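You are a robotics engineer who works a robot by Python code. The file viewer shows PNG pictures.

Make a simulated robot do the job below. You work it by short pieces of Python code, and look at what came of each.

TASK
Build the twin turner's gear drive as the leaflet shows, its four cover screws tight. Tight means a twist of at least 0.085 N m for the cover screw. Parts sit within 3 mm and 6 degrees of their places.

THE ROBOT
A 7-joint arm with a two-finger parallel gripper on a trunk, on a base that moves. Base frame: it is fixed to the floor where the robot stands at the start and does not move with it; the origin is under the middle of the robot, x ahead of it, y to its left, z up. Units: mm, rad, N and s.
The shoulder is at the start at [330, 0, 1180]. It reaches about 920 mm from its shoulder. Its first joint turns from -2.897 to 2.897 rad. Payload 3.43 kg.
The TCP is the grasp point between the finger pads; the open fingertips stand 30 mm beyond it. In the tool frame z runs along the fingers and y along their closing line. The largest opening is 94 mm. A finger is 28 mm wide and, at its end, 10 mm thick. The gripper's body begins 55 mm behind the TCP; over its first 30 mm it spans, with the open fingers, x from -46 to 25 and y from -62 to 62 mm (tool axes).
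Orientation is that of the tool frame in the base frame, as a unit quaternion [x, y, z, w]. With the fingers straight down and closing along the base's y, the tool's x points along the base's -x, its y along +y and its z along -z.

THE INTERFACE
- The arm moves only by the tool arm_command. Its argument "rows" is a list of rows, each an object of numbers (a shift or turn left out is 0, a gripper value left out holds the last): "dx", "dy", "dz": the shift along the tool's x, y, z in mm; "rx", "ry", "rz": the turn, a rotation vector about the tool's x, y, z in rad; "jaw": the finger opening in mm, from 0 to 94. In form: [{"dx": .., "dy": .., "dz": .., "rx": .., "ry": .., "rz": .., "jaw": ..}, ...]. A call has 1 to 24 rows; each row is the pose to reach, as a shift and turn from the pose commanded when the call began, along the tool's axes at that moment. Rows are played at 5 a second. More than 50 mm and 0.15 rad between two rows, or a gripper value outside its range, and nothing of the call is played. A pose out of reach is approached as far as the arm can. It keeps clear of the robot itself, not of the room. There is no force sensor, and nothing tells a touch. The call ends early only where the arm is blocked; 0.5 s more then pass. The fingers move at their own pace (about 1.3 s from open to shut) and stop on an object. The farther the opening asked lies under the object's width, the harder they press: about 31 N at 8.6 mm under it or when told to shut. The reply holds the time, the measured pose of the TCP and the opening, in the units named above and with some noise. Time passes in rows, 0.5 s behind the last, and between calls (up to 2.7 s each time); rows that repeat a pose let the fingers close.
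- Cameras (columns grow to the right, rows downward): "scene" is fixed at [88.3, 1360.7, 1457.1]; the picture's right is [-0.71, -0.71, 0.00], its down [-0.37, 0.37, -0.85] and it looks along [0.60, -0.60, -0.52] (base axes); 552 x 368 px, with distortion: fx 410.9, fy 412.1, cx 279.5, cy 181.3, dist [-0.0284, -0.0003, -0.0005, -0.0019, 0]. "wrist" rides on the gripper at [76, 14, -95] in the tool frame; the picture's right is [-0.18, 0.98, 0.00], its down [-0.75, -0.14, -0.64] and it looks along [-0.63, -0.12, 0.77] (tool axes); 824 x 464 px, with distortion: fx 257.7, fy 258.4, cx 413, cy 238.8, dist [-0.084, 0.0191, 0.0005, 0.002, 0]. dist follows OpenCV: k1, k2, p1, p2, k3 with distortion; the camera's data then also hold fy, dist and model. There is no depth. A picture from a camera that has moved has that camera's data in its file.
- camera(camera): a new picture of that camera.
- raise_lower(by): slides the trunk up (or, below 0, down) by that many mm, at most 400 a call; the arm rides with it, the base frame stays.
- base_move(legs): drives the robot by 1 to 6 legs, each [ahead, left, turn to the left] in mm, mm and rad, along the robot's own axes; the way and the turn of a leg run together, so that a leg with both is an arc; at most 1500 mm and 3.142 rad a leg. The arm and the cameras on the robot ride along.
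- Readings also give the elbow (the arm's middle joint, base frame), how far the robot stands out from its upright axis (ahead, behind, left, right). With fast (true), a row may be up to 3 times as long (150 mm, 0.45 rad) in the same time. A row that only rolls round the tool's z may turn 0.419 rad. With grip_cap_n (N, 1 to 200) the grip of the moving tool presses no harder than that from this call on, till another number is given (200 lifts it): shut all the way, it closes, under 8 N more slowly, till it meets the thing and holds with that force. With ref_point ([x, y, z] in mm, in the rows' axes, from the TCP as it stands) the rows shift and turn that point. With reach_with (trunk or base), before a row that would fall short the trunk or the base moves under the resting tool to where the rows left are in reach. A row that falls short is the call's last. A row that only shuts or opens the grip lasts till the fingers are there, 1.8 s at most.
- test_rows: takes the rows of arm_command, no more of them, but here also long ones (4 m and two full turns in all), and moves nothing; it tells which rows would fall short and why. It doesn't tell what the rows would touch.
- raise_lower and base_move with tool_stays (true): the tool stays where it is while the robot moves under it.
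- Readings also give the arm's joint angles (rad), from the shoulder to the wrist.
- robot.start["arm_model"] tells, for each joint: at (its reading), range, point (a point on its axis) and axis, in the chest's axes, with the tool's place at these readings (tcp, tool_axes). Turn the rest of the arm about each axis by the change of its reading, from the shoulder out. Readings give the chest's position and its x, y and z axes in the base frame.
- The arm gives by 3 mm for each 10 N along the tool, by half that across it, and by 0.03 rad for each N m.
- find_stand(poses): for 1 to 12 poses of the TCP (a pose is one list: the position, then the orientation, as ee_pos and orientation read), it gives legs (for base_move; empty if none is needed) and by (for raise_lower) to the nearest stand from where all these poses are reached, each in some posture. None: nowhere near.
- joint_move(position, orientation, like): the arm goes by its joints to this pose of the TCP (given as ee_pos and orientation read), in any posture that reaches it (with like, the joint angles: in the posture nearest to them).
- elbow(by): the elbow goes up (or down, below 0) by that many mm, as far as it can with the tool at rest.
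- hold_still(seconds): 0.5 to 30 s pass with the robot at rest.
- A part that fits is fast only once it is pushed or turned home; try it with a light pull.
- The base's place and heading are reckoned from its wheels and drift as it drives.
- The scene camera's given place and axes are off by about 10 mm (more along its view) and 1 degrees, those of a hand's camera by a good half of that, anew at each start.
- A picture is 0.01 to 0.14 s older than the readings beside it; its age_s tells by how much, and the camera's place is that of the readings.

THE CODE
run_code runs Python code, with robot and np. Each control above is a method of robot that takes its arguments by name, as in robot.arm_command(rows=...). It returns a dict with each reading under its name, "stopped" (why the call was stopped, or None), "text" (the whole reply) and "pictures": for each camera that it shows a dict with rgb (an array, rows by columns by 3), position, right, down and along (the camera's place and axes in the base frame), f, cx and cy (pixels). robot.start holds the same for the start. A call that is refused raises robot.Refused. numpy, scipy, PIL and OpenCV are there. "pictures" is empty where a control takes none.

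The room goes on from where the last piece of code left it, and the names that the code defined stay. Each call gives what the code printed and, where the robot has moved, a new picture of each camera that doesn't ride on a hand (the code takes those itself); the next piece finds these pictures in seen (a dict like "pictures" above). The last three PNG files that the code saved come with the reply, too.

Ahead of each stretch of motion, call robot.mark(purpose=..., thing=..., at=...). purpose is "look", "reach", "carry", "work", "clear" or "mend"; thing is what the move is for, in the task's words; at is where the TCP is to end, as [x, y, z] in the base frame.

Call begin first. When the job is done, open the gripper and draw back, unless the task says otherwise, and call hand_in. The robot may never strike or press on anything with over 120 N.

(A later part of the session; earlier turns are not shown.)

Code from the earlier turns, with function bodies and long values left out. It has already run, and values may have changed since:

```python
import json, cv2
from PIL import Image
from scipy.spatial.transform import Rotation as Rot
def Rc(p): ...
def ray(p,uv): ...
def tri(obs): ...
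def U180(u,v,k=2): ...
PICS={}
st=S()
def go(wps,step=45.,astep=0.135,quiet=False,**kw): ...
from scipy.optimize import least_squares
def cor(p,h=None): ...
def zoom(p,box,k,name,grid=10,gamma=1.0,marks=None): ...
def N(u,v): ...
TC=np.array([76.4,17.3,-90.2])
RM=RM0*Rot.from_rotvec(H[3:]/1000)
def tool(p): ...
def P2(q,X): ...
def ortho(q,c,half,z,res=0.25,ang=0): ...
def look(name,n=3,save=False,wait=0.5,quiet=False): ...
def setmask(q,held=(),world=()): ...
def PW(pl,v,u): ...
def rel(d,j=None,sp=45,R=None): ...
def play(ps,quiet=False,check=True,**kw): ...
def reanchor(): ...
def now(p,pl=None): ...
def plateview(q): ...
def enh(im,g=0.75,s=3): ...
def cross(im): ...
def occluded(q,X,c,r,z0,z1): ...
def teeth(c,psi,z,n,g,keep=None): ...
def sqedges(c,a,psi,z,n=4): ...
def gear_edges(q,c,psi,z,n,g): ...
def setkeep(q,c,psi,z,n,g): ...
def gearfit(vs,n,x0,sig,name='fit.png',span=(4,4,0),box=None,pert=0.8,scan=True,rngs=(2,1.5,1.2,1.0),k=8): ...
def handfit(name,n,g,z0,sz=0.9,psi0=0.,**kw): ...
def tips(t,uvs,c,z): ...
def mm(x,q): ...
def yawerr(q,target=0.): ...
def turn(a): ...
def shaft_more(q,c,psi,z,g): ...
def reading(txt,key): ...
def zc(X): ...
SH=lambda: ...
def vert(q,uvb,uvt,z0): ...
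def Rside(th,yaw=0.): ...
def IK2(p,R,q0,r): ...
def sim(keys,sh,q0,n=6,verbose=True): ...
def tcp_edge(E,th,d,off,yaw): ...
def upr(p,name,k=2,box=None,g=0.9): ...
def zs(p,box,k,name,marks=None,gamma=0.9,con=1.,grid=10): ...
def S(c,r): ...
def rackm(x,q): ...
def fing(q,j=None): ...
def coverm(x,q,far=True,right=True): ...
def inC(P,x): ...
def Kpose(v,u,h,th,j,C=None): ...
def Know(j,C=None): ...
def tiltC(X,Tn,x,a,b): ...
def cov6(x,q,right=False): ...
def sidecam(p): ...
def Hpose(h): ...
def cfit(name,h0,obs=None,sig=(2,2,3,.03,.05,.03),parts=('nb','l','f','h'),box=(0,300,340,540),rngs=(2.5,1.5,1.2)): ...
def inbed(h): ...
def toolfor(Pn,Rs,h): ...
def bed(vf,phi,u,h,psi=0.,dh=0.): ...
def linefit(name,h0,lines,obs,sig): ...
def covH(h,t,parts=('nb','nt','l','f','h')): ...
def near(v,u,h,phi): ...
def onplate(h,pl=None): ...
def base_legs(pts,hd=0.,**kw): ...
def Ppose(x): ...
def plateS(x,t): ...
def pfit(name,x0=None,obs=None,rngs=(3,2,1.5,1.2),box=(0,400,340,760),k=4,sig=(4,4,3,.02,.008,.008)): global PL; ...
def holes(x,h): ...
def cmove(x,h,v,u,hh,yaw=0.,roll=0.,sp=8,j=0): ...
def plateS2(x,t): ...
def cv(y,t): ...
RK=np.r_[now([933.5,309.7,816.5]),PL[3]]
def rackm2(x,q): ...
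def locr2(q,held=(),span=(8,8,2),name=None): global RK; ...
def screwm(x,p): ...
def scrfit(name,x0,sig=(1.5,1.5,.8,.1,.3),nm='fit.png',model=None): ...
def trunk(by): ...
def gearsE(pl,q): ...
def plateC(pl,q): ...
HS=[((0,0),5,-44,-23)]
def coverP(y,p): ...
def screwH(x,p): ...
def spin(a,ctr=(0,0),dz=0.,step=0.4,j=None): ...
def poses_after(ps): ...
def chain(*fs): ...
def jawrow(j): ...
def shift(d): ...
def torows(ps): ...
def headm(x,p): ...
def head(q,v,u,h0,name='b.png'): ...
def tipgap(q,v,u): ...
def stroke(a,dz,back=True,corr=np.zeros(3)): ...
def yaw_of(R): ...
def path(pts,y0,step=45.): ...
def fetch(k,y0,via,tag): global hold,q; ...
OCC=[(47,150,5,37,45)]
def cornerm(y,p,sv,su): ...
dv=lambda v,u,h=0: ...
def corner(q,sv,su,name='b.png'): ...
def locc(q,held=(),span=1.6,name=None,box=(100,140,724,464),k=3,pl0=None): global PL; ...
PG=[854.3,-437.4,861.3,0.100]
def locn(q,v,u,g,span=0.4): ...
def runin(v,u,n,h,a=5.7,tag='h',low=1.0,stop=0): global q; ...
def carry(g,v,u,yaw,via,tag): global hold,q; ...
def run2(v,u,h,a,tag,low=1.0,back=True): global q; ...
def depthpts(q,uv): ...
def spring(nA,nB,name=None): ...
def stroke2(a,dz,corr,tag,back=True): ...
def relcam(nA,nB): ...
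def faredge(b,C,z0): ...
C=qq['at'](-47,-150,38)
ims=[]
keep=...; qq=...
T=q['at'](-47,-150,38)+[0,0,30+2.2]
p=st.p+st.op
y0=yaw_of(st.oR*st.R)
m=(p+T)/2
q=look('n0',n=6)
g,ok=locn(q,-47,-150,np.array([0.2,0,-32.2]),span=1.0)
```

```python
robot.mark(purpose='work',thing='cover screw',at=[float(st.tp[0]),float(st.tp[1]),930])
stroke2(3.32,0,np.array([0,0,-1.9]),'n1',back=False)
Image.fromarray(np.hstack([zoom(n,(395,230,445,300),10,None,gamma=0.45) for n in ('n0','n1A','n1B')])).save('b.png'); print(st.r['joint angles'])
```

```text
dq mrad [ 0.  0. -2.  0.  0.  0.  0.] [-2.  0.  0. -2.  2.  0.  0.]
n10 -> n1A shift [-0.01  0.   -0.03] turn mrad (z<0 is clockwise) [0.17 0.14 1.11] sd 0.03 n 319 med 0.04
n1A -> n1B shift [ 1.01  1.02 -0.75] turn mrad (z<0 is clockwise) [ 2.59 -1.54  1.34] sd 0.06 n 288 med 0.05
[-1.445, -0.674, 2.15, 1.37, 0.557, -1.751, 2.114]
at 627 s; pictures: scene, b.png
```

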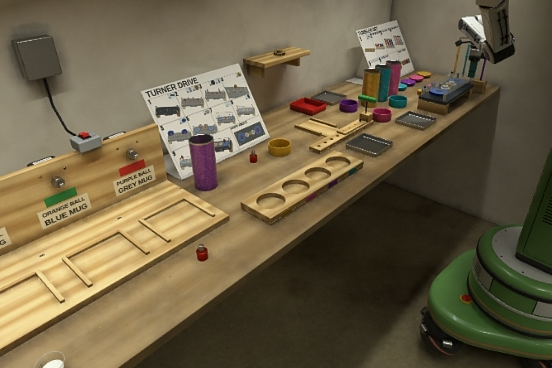

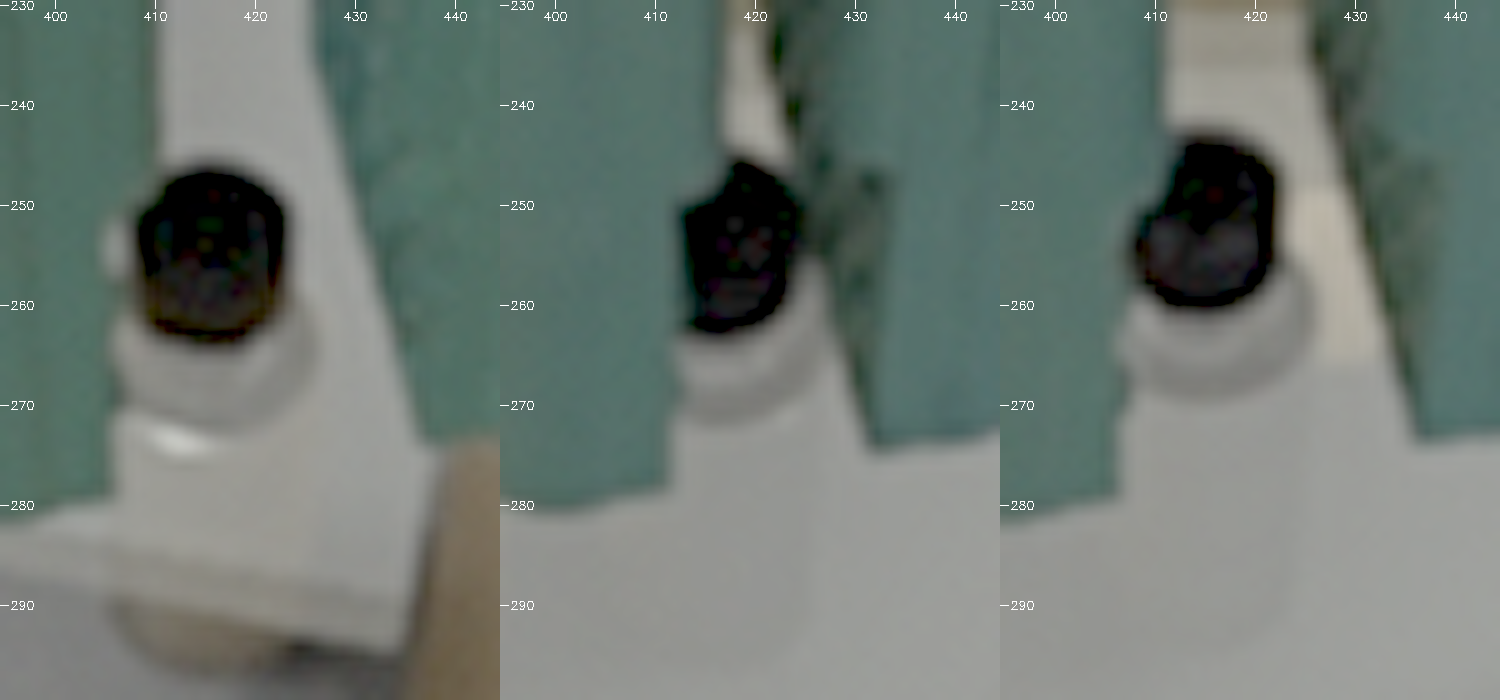

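```python
q=look('n2',n=2,wait=0,quiet=True)
p=st.p+st.op; y0=0.5-3.32; print(y0,yaw_of(st.oR*st.R)); S_=PW(RK,0.1,-156.1-39.03*3); Y4=RK[3]+np.pi/2
robot.mark(purpose='reach',thing='cover screw',at=[float(S_[0]),float(S_[1]),859])
via=[(p+[0,0,12],y0+0.14,14,6),(p+[5,15,45],y0+0.55,14,15),((870,-400,990),-0.9,18,45),((925,-20,995),1.3,18,45),((S_[0]-3,S_[1]-15,985),Y4,18,40),((S_[0],S_[1],955),Y4,18,34),((S_[0],S_[1],912),Y4,18,24)]
ps=path(via,y0); print(len(ps)); print(robot.test_rows(rows=torows(ps[1::2]+[ps[-1]]))['text'])
play(ps)
q=look('o0',n=8,save=True); locr2(q,span=(4,4,2))
```

```text
-2.82 -2.819851865212725
37
every row is in reach
t 634.8 tcp [947.7  80.9 912.4] err [ 1.28 -1.32 -0.15] rerr(mrad) [3.02 6.   2.62] jaw 17.6 stop None
  q [-2.306, -0.881, 1.047, 2.159, 0.737, -1.599, -0.164] elbow [836.0, -241.3, 1135.7] base [300.8, -62.6, 0.007] trunk [-580.0, 30.0]
o0 tool [945.84  78.93 910.49] off [-0.58 -3.29 -2.07] [2.86 4.49 2.07] yaw/tilt [   3.13   -1.01 1666.49] jaw 17.6
fit [920.51 352.84 817.99   0.1   -1.56   0.06] sd [0.92 0.49 1.25 0.   2.94 2.95] med px 0.10 n 16 / 204
at 635 s; pictures: scene, o0.png
```

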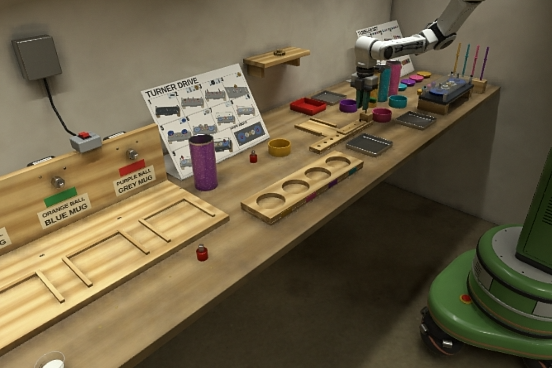

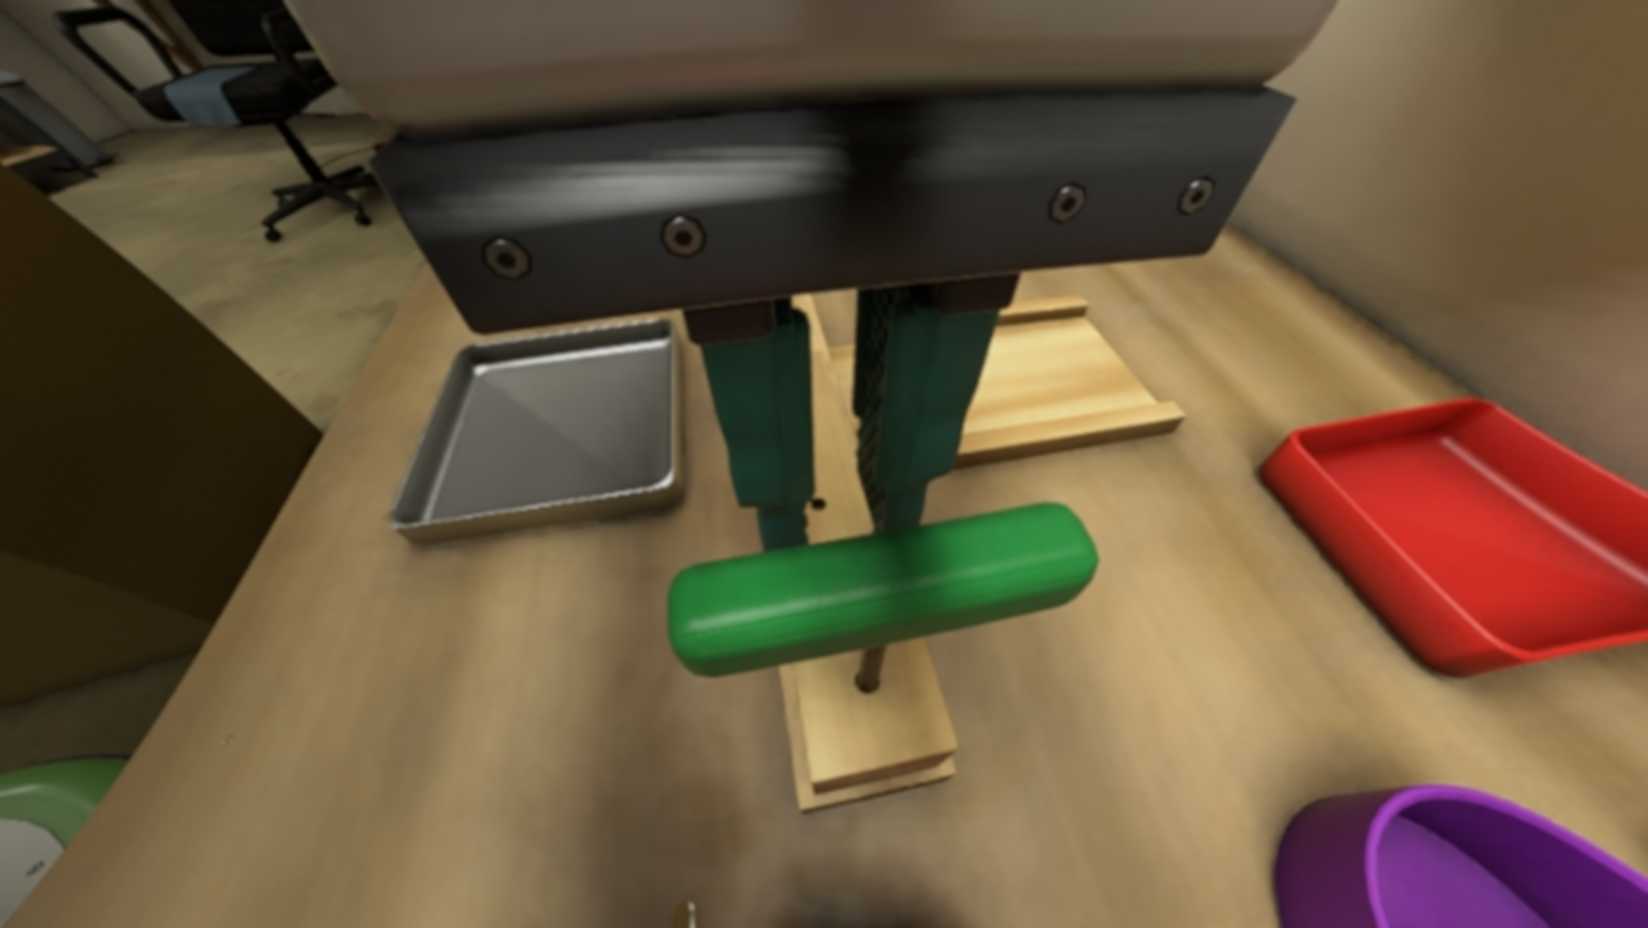

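```python
for n in ('ka','kb'): Image.fromarray(PICS[n]['rgb']).rotate(180).resize((1648,928),Image.BICUBIC).save(n+'.png')
zoom('o0',(320,235,570,420),6,'a.png',gamma=0.8)
```

```text
at 635 s; pictures: ka.png, kb.png, a.png
```

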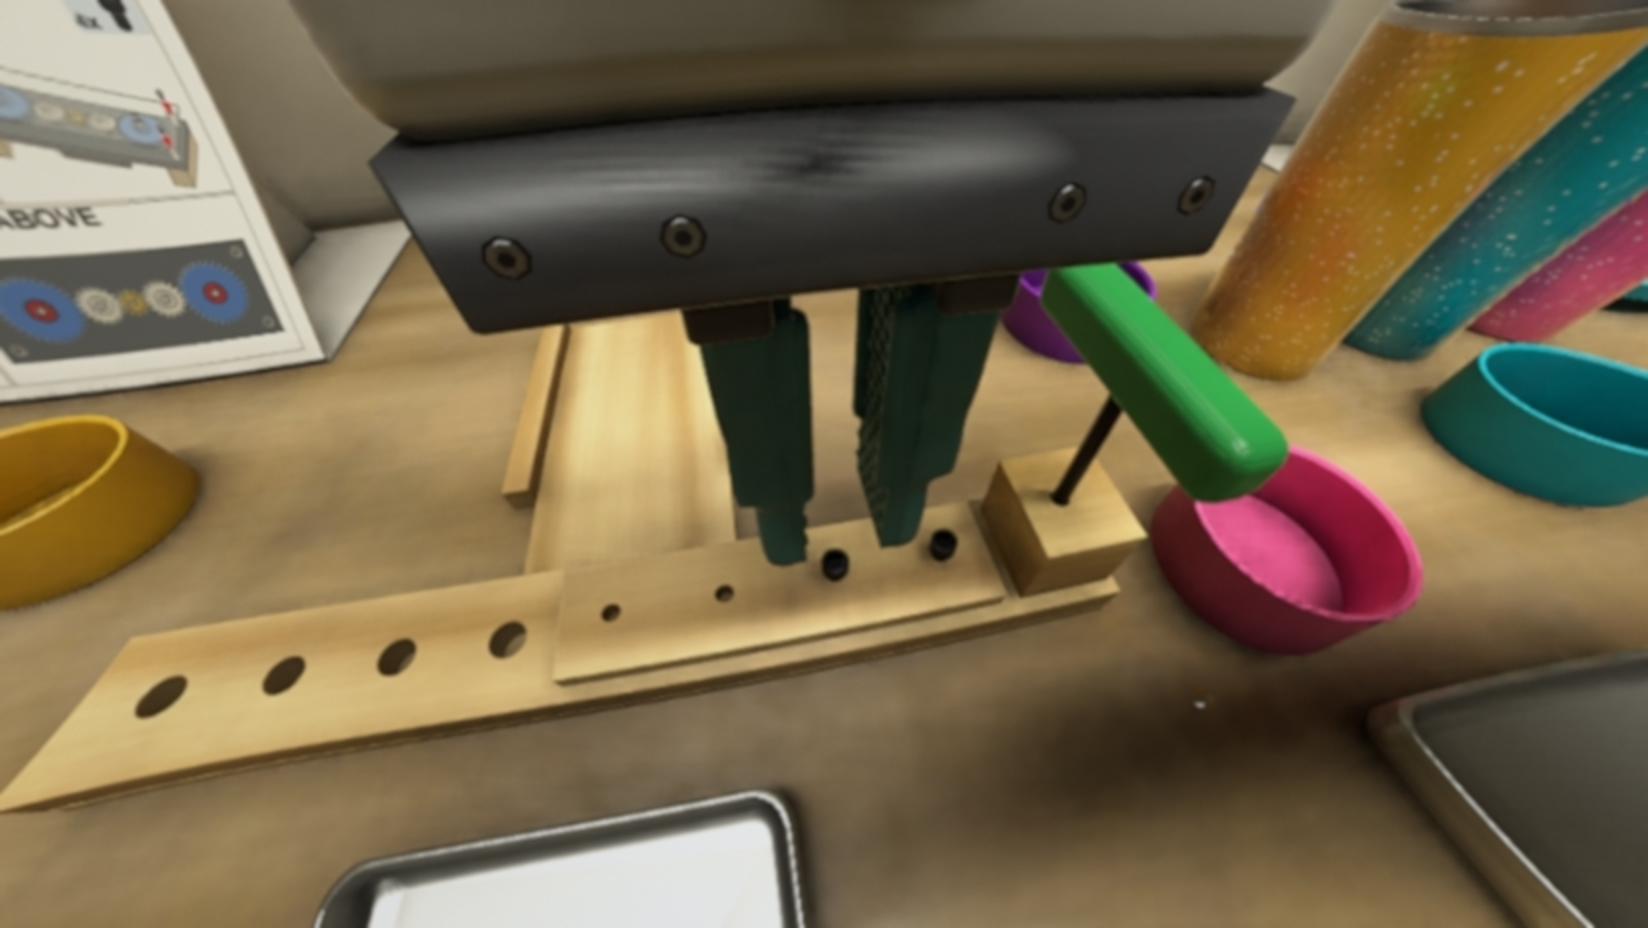

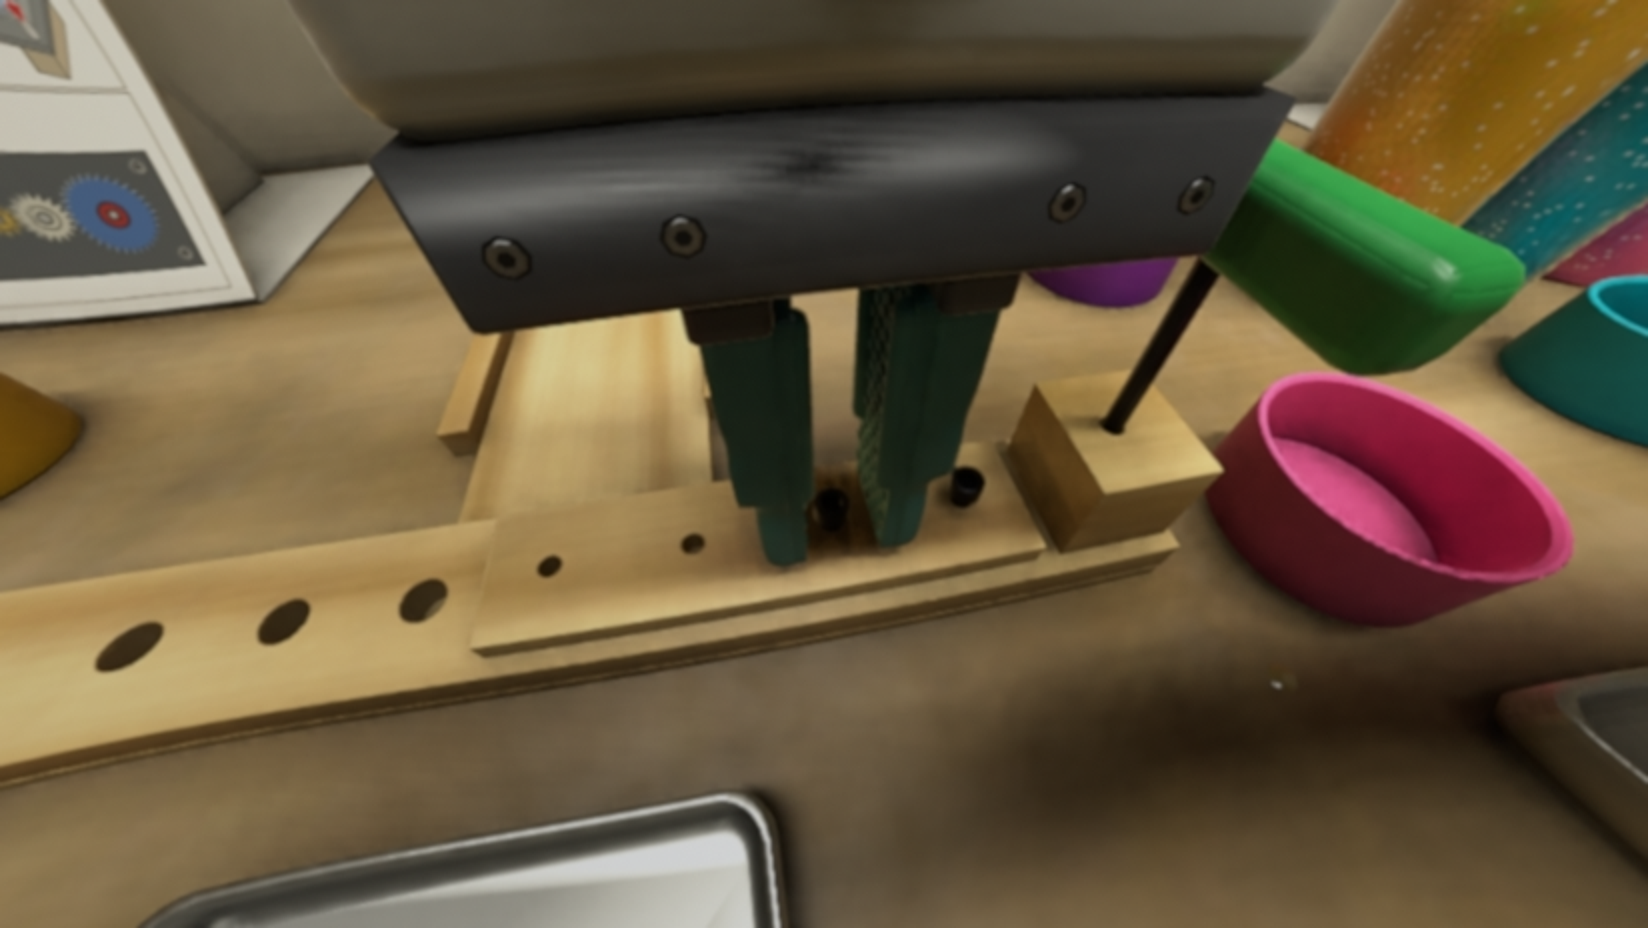

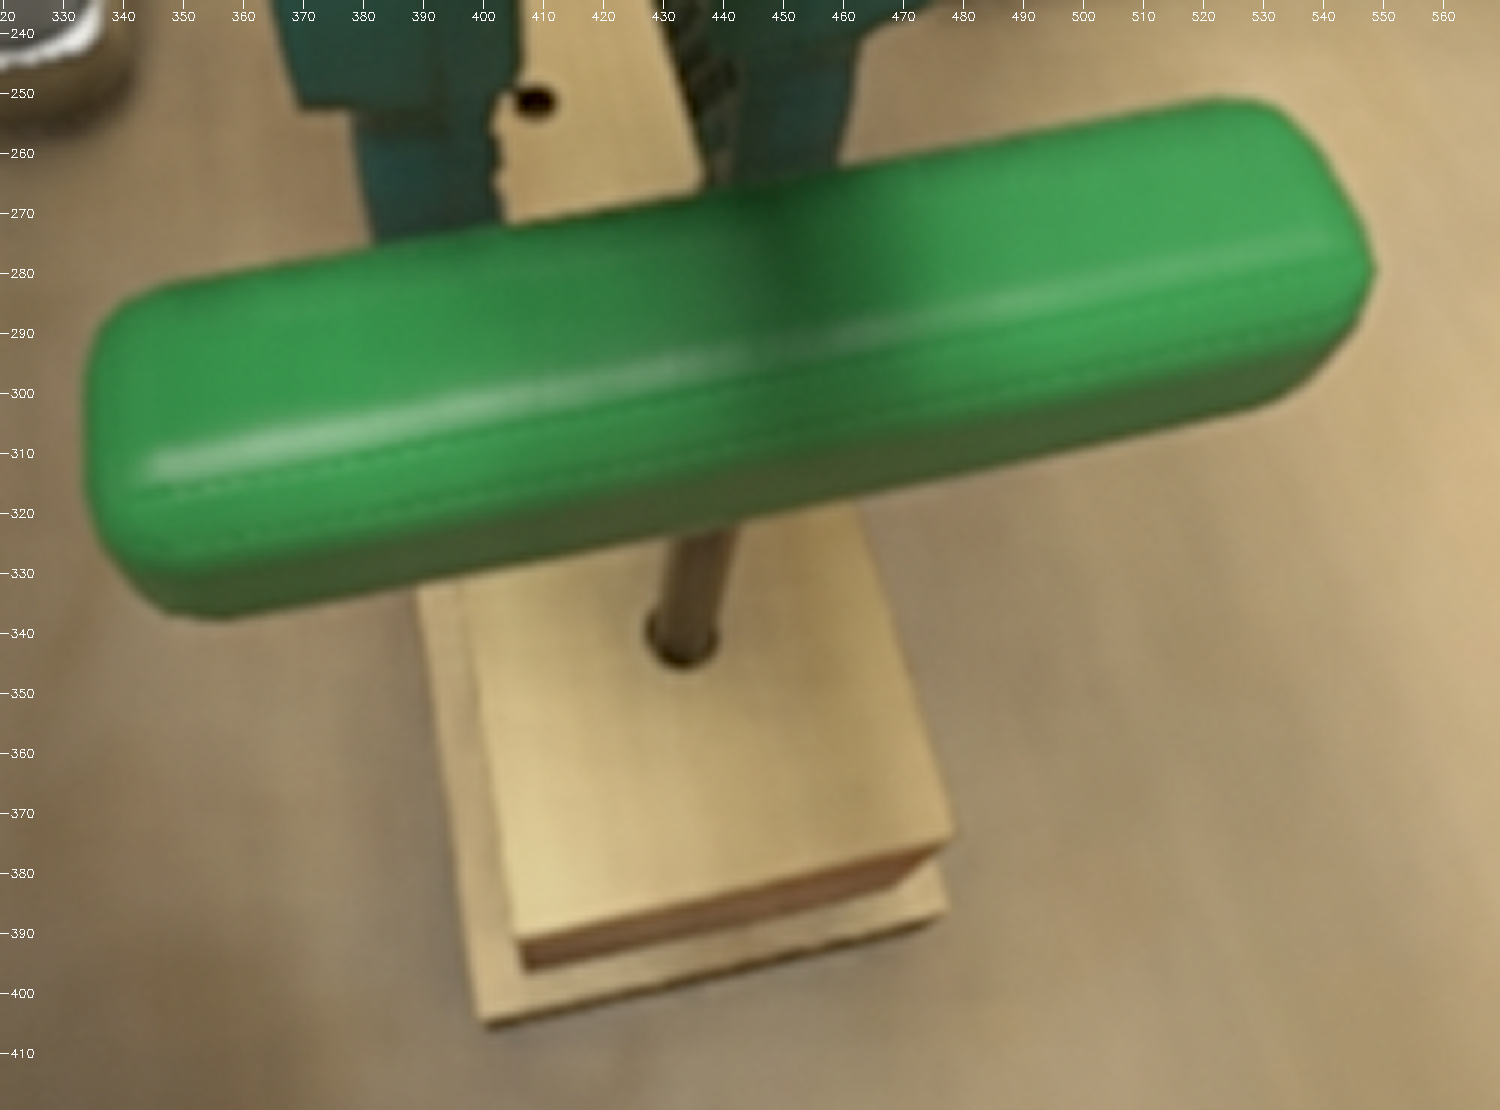

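```python
RKs=RK.copy(); V_={}
for n in ('ka','kb'):
    qq=cor(n); RK=np.array([922.5,352.6,816.8,0.098]); locr2(qq,span=(3,3,2)); V_[n]=plateview(qq); V_[n]['mask']=qq['mask']
RK=RKs
for a,b in [((1001,461),(1035,386)),((1048,556),(1105,493)),((1146,537),(1224,469)),((1062,497),(1113,425)),((1119,589),(1177,546))]:
    print(tri([(V_['ka'],U180(*a)),(V_['kb'],U180(*b))]))
```

```text
fit [922.43 352.54 817.06   0.1   -1.9   -1.58] sd [0.37 0.14 0.18 0.   0.56 2.04] med px 0.17 n 188 / 204
fit [922.85 352.7  816.69   0.1   -2.75   0.45] sd [0.3  0.15 0.16 0.   0.64 2.09] med px 0.19 n 147 / 204
(array([  22.27, -301.41,   28.61]), [0.1, 0.1])
(array([ -19.28, -298.86,   32.18]), [0.2, 0.2])
(array([ -21.08, -331.41,   35.64]), [0.1, 0.1])
(array([   1.6 , -314.78,   30.85]), [0.2, 0.2])
(array([ -22.82, -340.35,   -3.58]), [0.1, 0.1])
at 635 s; pictures: none, as the robot has not moved
```

```python
o0=cor('o0'); Rz=Rot.from_euler('z',0.098); O_=np.array([922.5,352.6,816.8])
def inrack(qq,O_=O_,Rz=Rz):
    p={k:v for k,v in qq.items() if k!='mask'}; p['position']=Rz.inv().apply(qq['position']-O_)
    for k in('right','down','along'): p[k]=Rz.inv().apply(qq[k])
    return p
def movecam(p,d):
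    p=dict(p); R=Rot.from_rotvec(np.array(d[3:6])/1000); p['position']=p['position']+d[:3]
    for k in('right','down','along'): p[k]=R.apply(p[k])
    return p
po=inrack(o0)
def pts(x):
    v0,u0,a,b,h,ue,w=x[:7]
    return dict(tpp=(v0+a,u0+b,h),tmp=(v0-a,u0+b,h),tmm=(v0-a,u0-b,h),tpm=(v0+a,u0-b,h),bmp=(v0-a,u0+b,0),bmm=(v0-a,u0-b,0),bpm=(v0+a,u0-b,0),rm=(-w,ue,0),rp=(w,ue,0),hole=(v0,u0,h),h3=(0.1,-234.16,8.5))
OB={'kb':{k:U180(*v) for k,v in dict(tpp=(1035,386),tmp=(1105,493),tmm=(1224,469),bmp=(1062,548),bmm=(1166,530),rm=(1177,546),hole=(1113,425)).items()},
'ka':{k:U180(*v) for k,v in dict(tpp=(1001,461),tmp=(1048,556),tmm=(1146,537),bmp=(1022,596),bmm=(1108,577),rm=(1119,589),hole=(1062,497)).items()},
'o0':{k:N(*v) for k,v in dict(tmm=(405.2,391),tpm=(478.5,373),bmm=(407,396.6),bpm=(467,382.5),rm=(399.3,404.2),rp=(477,385.8),hole=(433,340),h3=(408.6,251.4)).items()}}
def f(x):
    Vs=dict(V_,o0=movecam(po,x[7:13])); Pp=pts(x)
    return np.r_[np.concatenate([(P2(Vs[n],np.array([Pp[k]]))[0]-np.array(uv))/0.4 for n in OB for k,uv in OB[n].items()]),x[7:10]/3,x[10:13]/5]
r=least_squares(f,[0,-315,20,17,32,-338,25,0,0,0,0,0,0],loss='soft_l1'); print(r.x.round(2)); print((r.fun*0.4).round(1)); KB=r.x[:7].copy(); V_['o0']=movecam(po,r.x[7:13]); V_['o0']['mask']=setmask(dict(o0))['mask']
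```

```text
[   0.8  -317.67   19.59   17.93   31.09 -338.17   24.13    2.46   -3.42
    0.01    9.99    4.61   -0.77]
[-0.3  0.5  0.2  0.1  1.2 -0.8  1.1 -2.6  1.7 -0.8 -1.2  0.5 -5.7 -0.2
  0.4 -0.1 -0.6 -0.1 -0.1  0.7  0.8 -0.7  0.5 -0.5 -0.6 -0.2 -4.2  0.1
 -0.6  1.   0.3 -0.3 -0.  -0.3 -1.3 -0.2  0.2  0.6  1.7  0.  -1.5 -7.
  1.4  1.2  0.3 -0.5  0.   0.8  0.4 -0.1]
at 635 s; pictures: none, as the robot has not moved
```

```python
def pts(x):
    v0,u0,a,b,h,ue,w=x[:7]
    return dict(tpp=(v0+a,u0+b,h),tmp=(v0-a,u0+b,h),tmm=(v0-a,u0-b,h),tpm=(v0+a,u0-b,h),bmp=(v0-a,u0+b,0),bmm=(v0-a,u0-b,0),bpm=(v0+a,u0-b,0),rm=(-w,ue,0),rp=(x[15],ue,0),hole=(x[13],x[14],h),h3=(0.1,-234.16,8.5))
r=least_squares(f,[0,-315,20,17,32,-338,25,0,0,0,0,0,0,0,-315,25],loss='soft_l1'); print(r.x.round(2)); print((r.fun*0.4).round(1)); KB=r.x.copy(); V_['o0']=dict(movecam(po,r.x[7:13]),mask=V_['o0']['mask'])
Pp=pts(r.x); X=np.array(list(Pp.values()),float)
zoom(V_['kb'],(470,160,630,300),8,'a.png',marks=[(P2(V_['kb'],X),(255,0,255))]); zoom(V_['ka'],(450,200,600,320),8,'b.png',marks=[(P2(V_['ka'],X),(255,0,255))]); zoom(V_['o0'],(360,235,520,420),6,'c.png',marks=[(P2(V_['o0'],X),(255,0,255))]);
```

```text
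[   0.9  -317.96   19.62   18.03   31.15 -338.62   23.93    1.99   -3.52
    1.46    7.63    1.13   -0.02    1.22 -314.18   25.75]
[-0.6  0.7 -0.1  0.3  0.7 -0.5  0.8 -2.4  1.3 -0.6 -1.7  0.9  0.1 -0.5
  0.2  0.1 -0.8  0.1 -0.6  1.   0.7 -0.5  0.1 -0.3 -1.   0.1  0.6 -0.2
 -0.6  0.8  0.8 -0.7  0.1 -0.4 -0.8 -0.4  0.1  0.6  0.1  0.3 -0.3 -0.5
  1.5  0.8  0.3 -0.5  0.2  0.6  0.1 -0. ]
at 635 s; pictures: a.png, b.png, c.png
```

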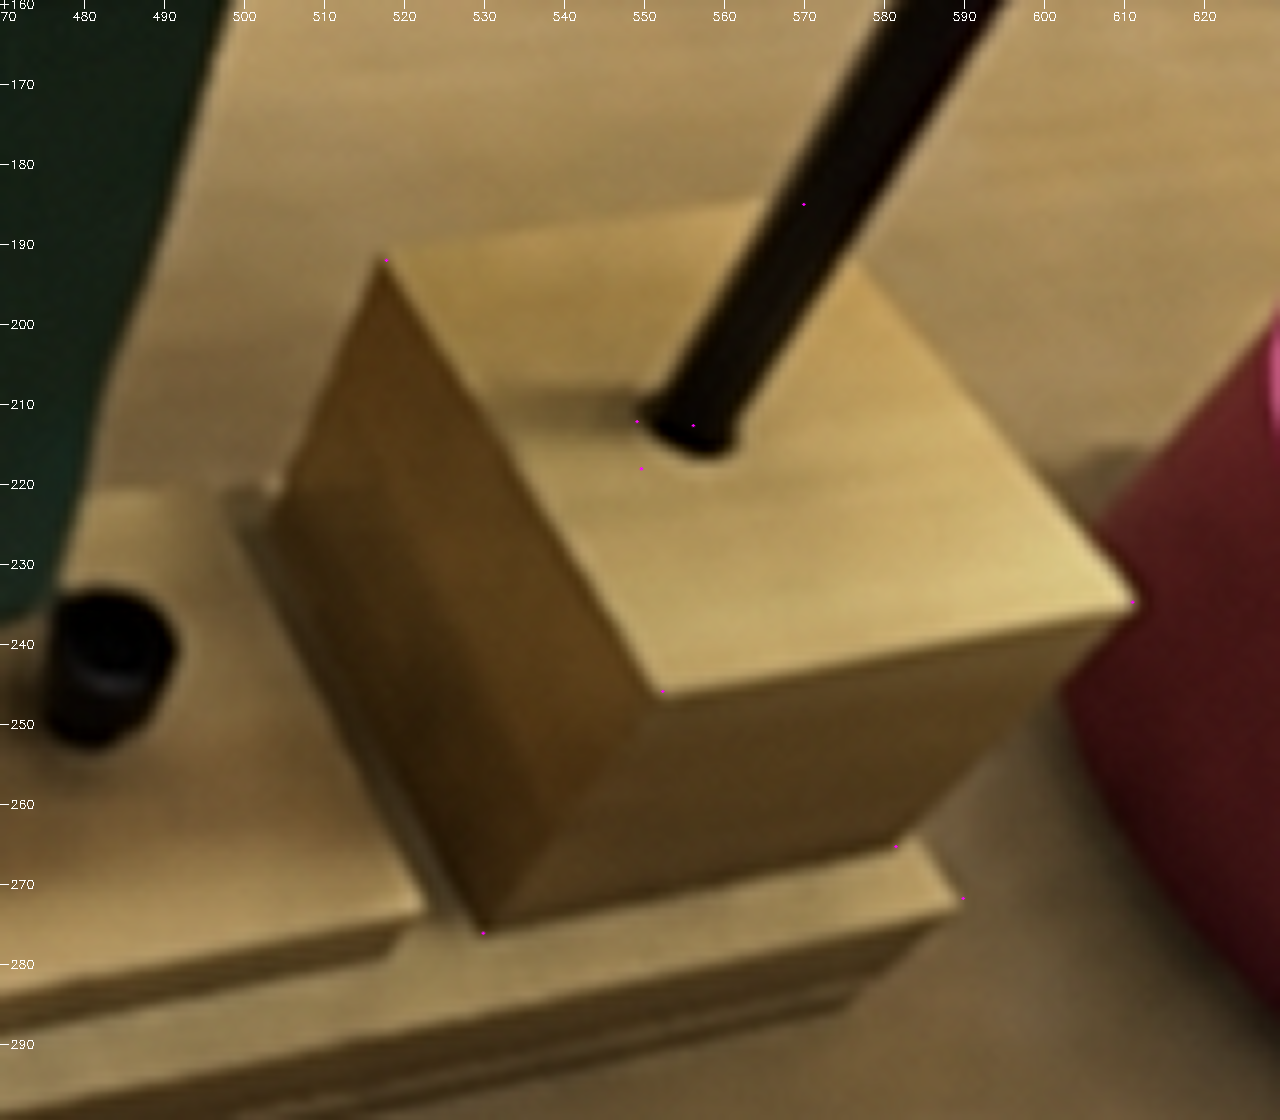

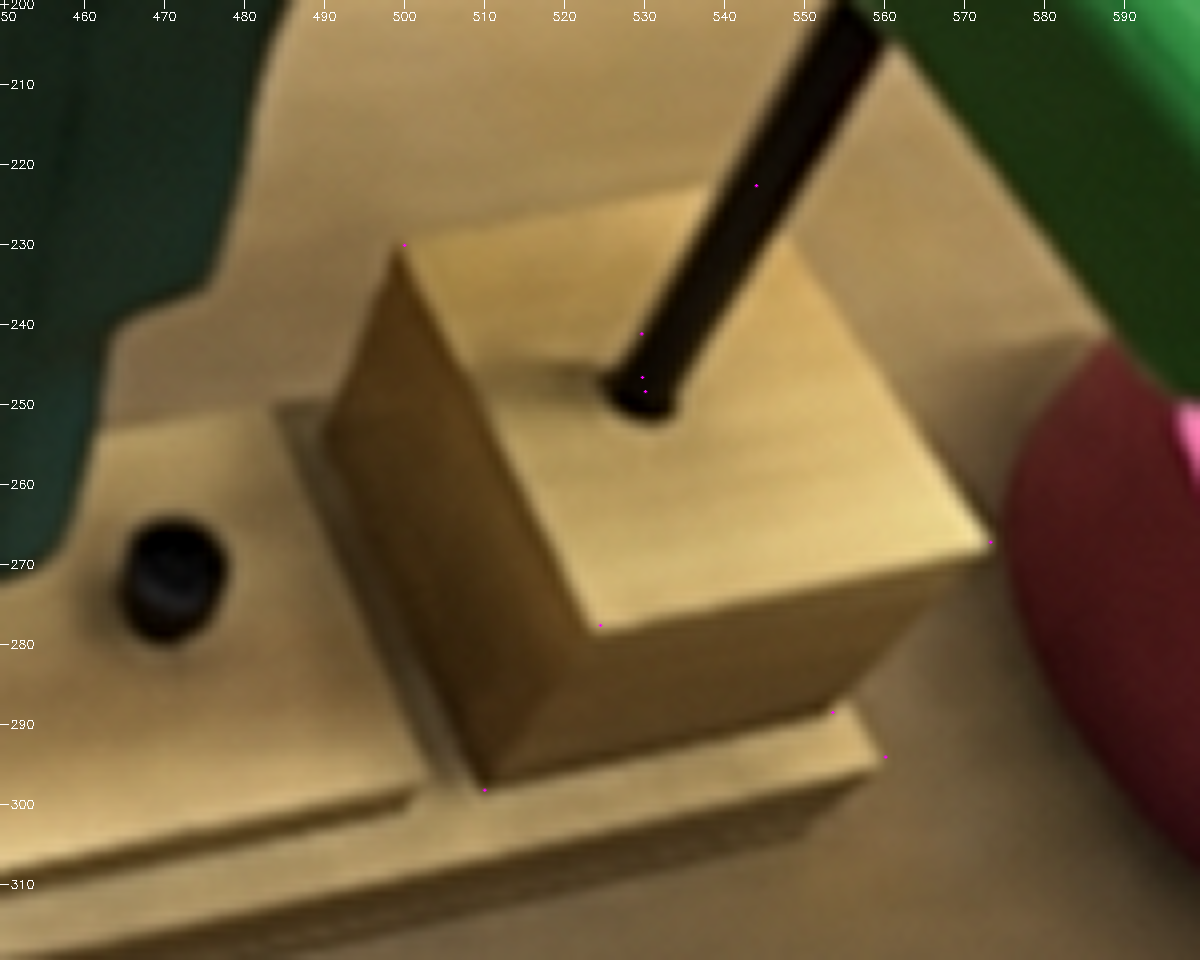

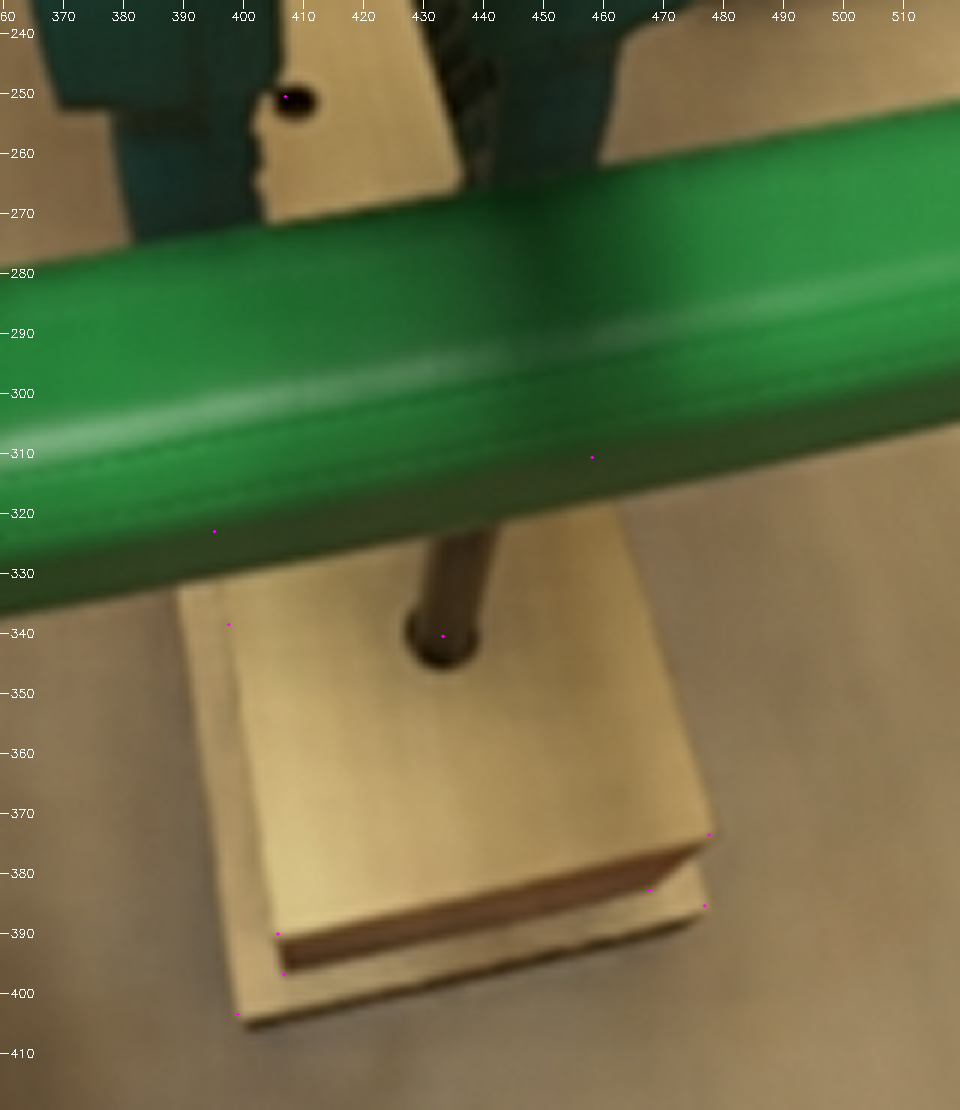

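```python
def greenpts(p,box,step=6,mask=None):
    a=p['rgb'].astype(np.float32); s=(a[...,1]-0.5*a[...,0]-0.5*a[...,2]-0.25*np.abs(a[...,0]-a[...,2]))/(a.sum(2)+30); s=np.where(a[...,1]>a[...,2]*1.15,s,0)
    k=4; S4=cv2.resize(s.astype(np.float32),None,fx=k,fy=k,interpolation=cv2.INTER_CUBIC); m=(S4>0.075).astype(np.uint8)
    x0,y0,x1,y1=box; B=np.zeros_like(m); B[(464-y1)*k:(464-y0)*k,(824-x1)*k:(824-x0)*k]=1; m*=B
    c=max(cv2.findContours(m,cv2.RETR_EXTERNAL,cv2.CHAIN_APPROX_NONE)[0],key=cv2.contourArea)[::step*k,0].astype(float); c=(c+.5)/k-.5
    if mask is not None: c=c[mask[c[:,1].round().astype(int),c[:,0].round().astype(int)]>0]
    return c
GPt={'ka':greenpts(V_['ka'],(515,125,660,260),3,V_['ka']['mask']),'kb':greenpts(V_['kb'],(600,60,780,200),3,V_['kb']['mask']),'o0':greenpts(V_['o0'],(320,240,560,345),4,V_['o0']['mask'])}
def raybox(p,uvs,c,R,hs):
    o=R.inv().apply(p['position']-c); D=R.inv().apply(np.array([ray(p,w)[1] for w in uvs])); D/=np.linalg.norm(D,axis=1)[:,None]
    t=np.linalg.norm(o)+np.linspace(-60,60,601); X=o+D[:,None]*t[None,:,None]; e=np.abs(X)-hs
    return (np.linalg.norm(np.maximum(e,0),axis=2)+np.minimum(e.max(2),0)).min(1)
def fh(x): return np.r_[np.concatenate([raybox(V_[n],GPt[n],x[:3],Rot.from_rotvec(x[7:10]),x[3:6]-x[6])-x[6] for n in GPt])/0.25,x[7:10]/0.05]
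r=least_squares(fh,[0,-314,100,36,8,10,5,0,0,0],loss='cauchy',x_scale=[1]*7+[.01]*3); KH=r.x.copy(); print(KH.round(3),np.median(np.abs(r.fun))*.25)
Image.fromarray(np.hstack([zoom(V_['ka'],(500,110,660,270),5,None,marks=[(GPt['ka'],(255,0,255))]),zoom(V_['kb'],(600,50,780,210),5,None,marks=[(GPt['kb'],(255,0,255))])])).save('a.png')
tpr=V_['o0']['position']-(Rot.from_matrix(Rc(V_['o0']))*RM.inv()).apply(TC); print('TCP in rack',tpr)
```

```text
[  -2.82 -314.83   94.06   33.79    7.88    9.14  -49.28    0.17   -0.01
   -0.  ] 0.1649122380965622
TCP in rack [  -1.66 -277.48   95.72]
at 635 s; pictures: a.png
```

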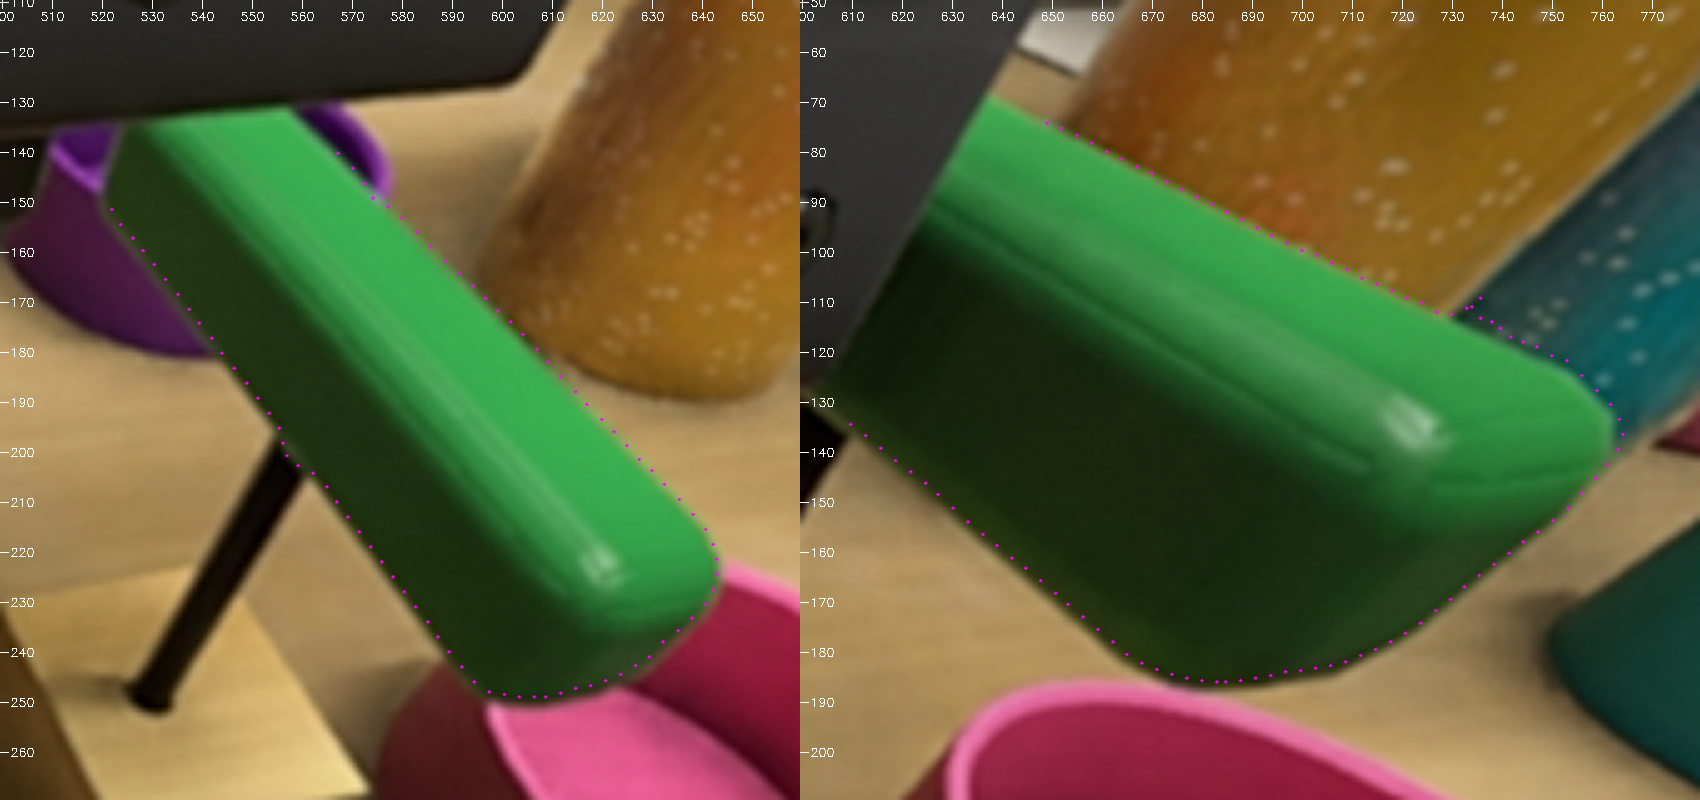

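```python
def fh(x): return np.r_[np.concatenate([raybox(V_[n],GPt[n],x[:3],Rot.from_rotvec(x[7:10]),x[3:6]-x[6])-x[6] for n in GPt])/0.25,x[7:10]/0.01,(x[6]-4.5)/0.3]
r=least_squares(fh,[-2,-314.5,95,35,8,10,4.5,0,0,0],loss='soft_l1',x_scale=[1]*7+[.01]*3); KH=r.x.copy(); print(KH.round(3),np.median(np.abs(r.fun))*.25); print((r.fun*.25).round(1))
```

```text
[   1.4  -314.     93.5    40.22    8.76   10.12    6.39    0.      0.01
   -0.  ] 0.14594007313457524
[-0.2 -0.3 -0.5 -0.4 -0.6 -0.6 -0.5 -0.3 -0.4 -0.2 -0.2 -0.2 -0.3 -0.4
 -0.5 -0.5 -0.5 -0.5 -0.5 -0.5 -0.4 -0.5 -0.4 -0.4 -0.4 -0.4 -0.3 -0.3
 -0.2 -0.1  0.   0.  -0.  -0.  -0.  -0.1 -0.1 -0.2 -0.1 -0.1 -0.3 -0.6
 -0.2  0.1  0.1 -0.1 -0.1 -0.2 -0.2 -0.2 -0.1 -0.2 -0.1 -0.  -0.1  0.1
  0.  -0.   0.   0.1  0.2  0.8  1.3  1.   0.3  0.1  0.2  0.2  0.3  0.3
  0.3  0.3  0.3  0.3  0.3  0.4  0.4  0.3  0.4  0.4  0.  -0.1 -0.2 -0.2
 -0.2 -0.2 -0.3 -0.4 -0.3 -0.3 -0.3 -0.2 -0.2 -0.2 -0.1 -0.1  0.   0.
  0.1  0.   0.   0.1  0.1  0.1  0.1  0.2  0.2  0.2  0.3  0.4  0.5  0.6
  0.5  0.3  0.2  0.1  0.3  0.2  0.3  0.2  0.2  0.4  0.5  0.4  0.7  1.2
  0.6  0.1 -0.   0.  -0.  -0.  -0.  -0.1  0.  -0.   0.  -0.1 -0.1 -0.1
 -0.   0.   0.   0.1  0.1  0.1  0.1  0.1  0.1  0.1  0.1  0.2  0.2  0.2
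  0.1 -0.  -0.1 -0.  -0.  -0.1 -0.1 -0.1 -0.   0.1  0.1  0.1  0.1 -0.
 -0.  -0.   0.   0.   0.   0.   0.1 -0.  -0.1 -0.2 -0.2 -0.2 -0.2  0.3
  0.2  0.3  0.3  0.2  0.2  0.2  0.2 -0.   0.1 -0.  -0.   0.1  0.1 -0.
 -0.1 -0.3 -0.6 -0.2 -0.1 -0.   0.1 -0.1 -0.1 -0.1 -0.1 -0.2 -0.2 -0.
 -0.   0.   0.   0.1  0.   0.1  0.  -0.   0.   0.   0.1  0.  -0.  -0.
  0.  -0.1 -0.2 -0.   0.2  0.1  0.1  0.2 -0.  -0.  -0.1  0.  -0.  -0.2
  0.   0.  -0.1  0.   0.   0.   0.1 -0.  -0.   0.1  0.  -0.1 -0.1 -0.1
 -0.  -0.3 -0.3 -0.3 -0.4 -0.3 -0.1 -0.2 -0.1 -0.2 -0.2 -0.2 -0.3 -0.3
 -0.2  0.1  0.5  0.6  0.6  0.7  0.7  0.7  0.7  0.7  0.8  0.9  1.2  0.9
  0.7  0.6  0.4  0.3  0.1  0.1 -0.   1.6]
at 635 s; pictures: none, as the robot has not moved
```

```python
d=Rz.apply(np.array([0.1,-272.9,43.2+9])-tpr)
go([rel([d[0],d[1],-14],sp=14),rel([d[0],d[1],d[2]+10],sp=16),rel(d,sp=10)],quiet=True)
q=look('o1',n=8,save=True)
```

```text
o1 tool [947.5   84.18 867.33] off [-0.21 -2.76 -1.71] [2.19 5.18 4.23] yaw/tilt [   3.2     0.06 1668.65] jaw 17.6
at 637 s; pictures: scene, o1.png
```

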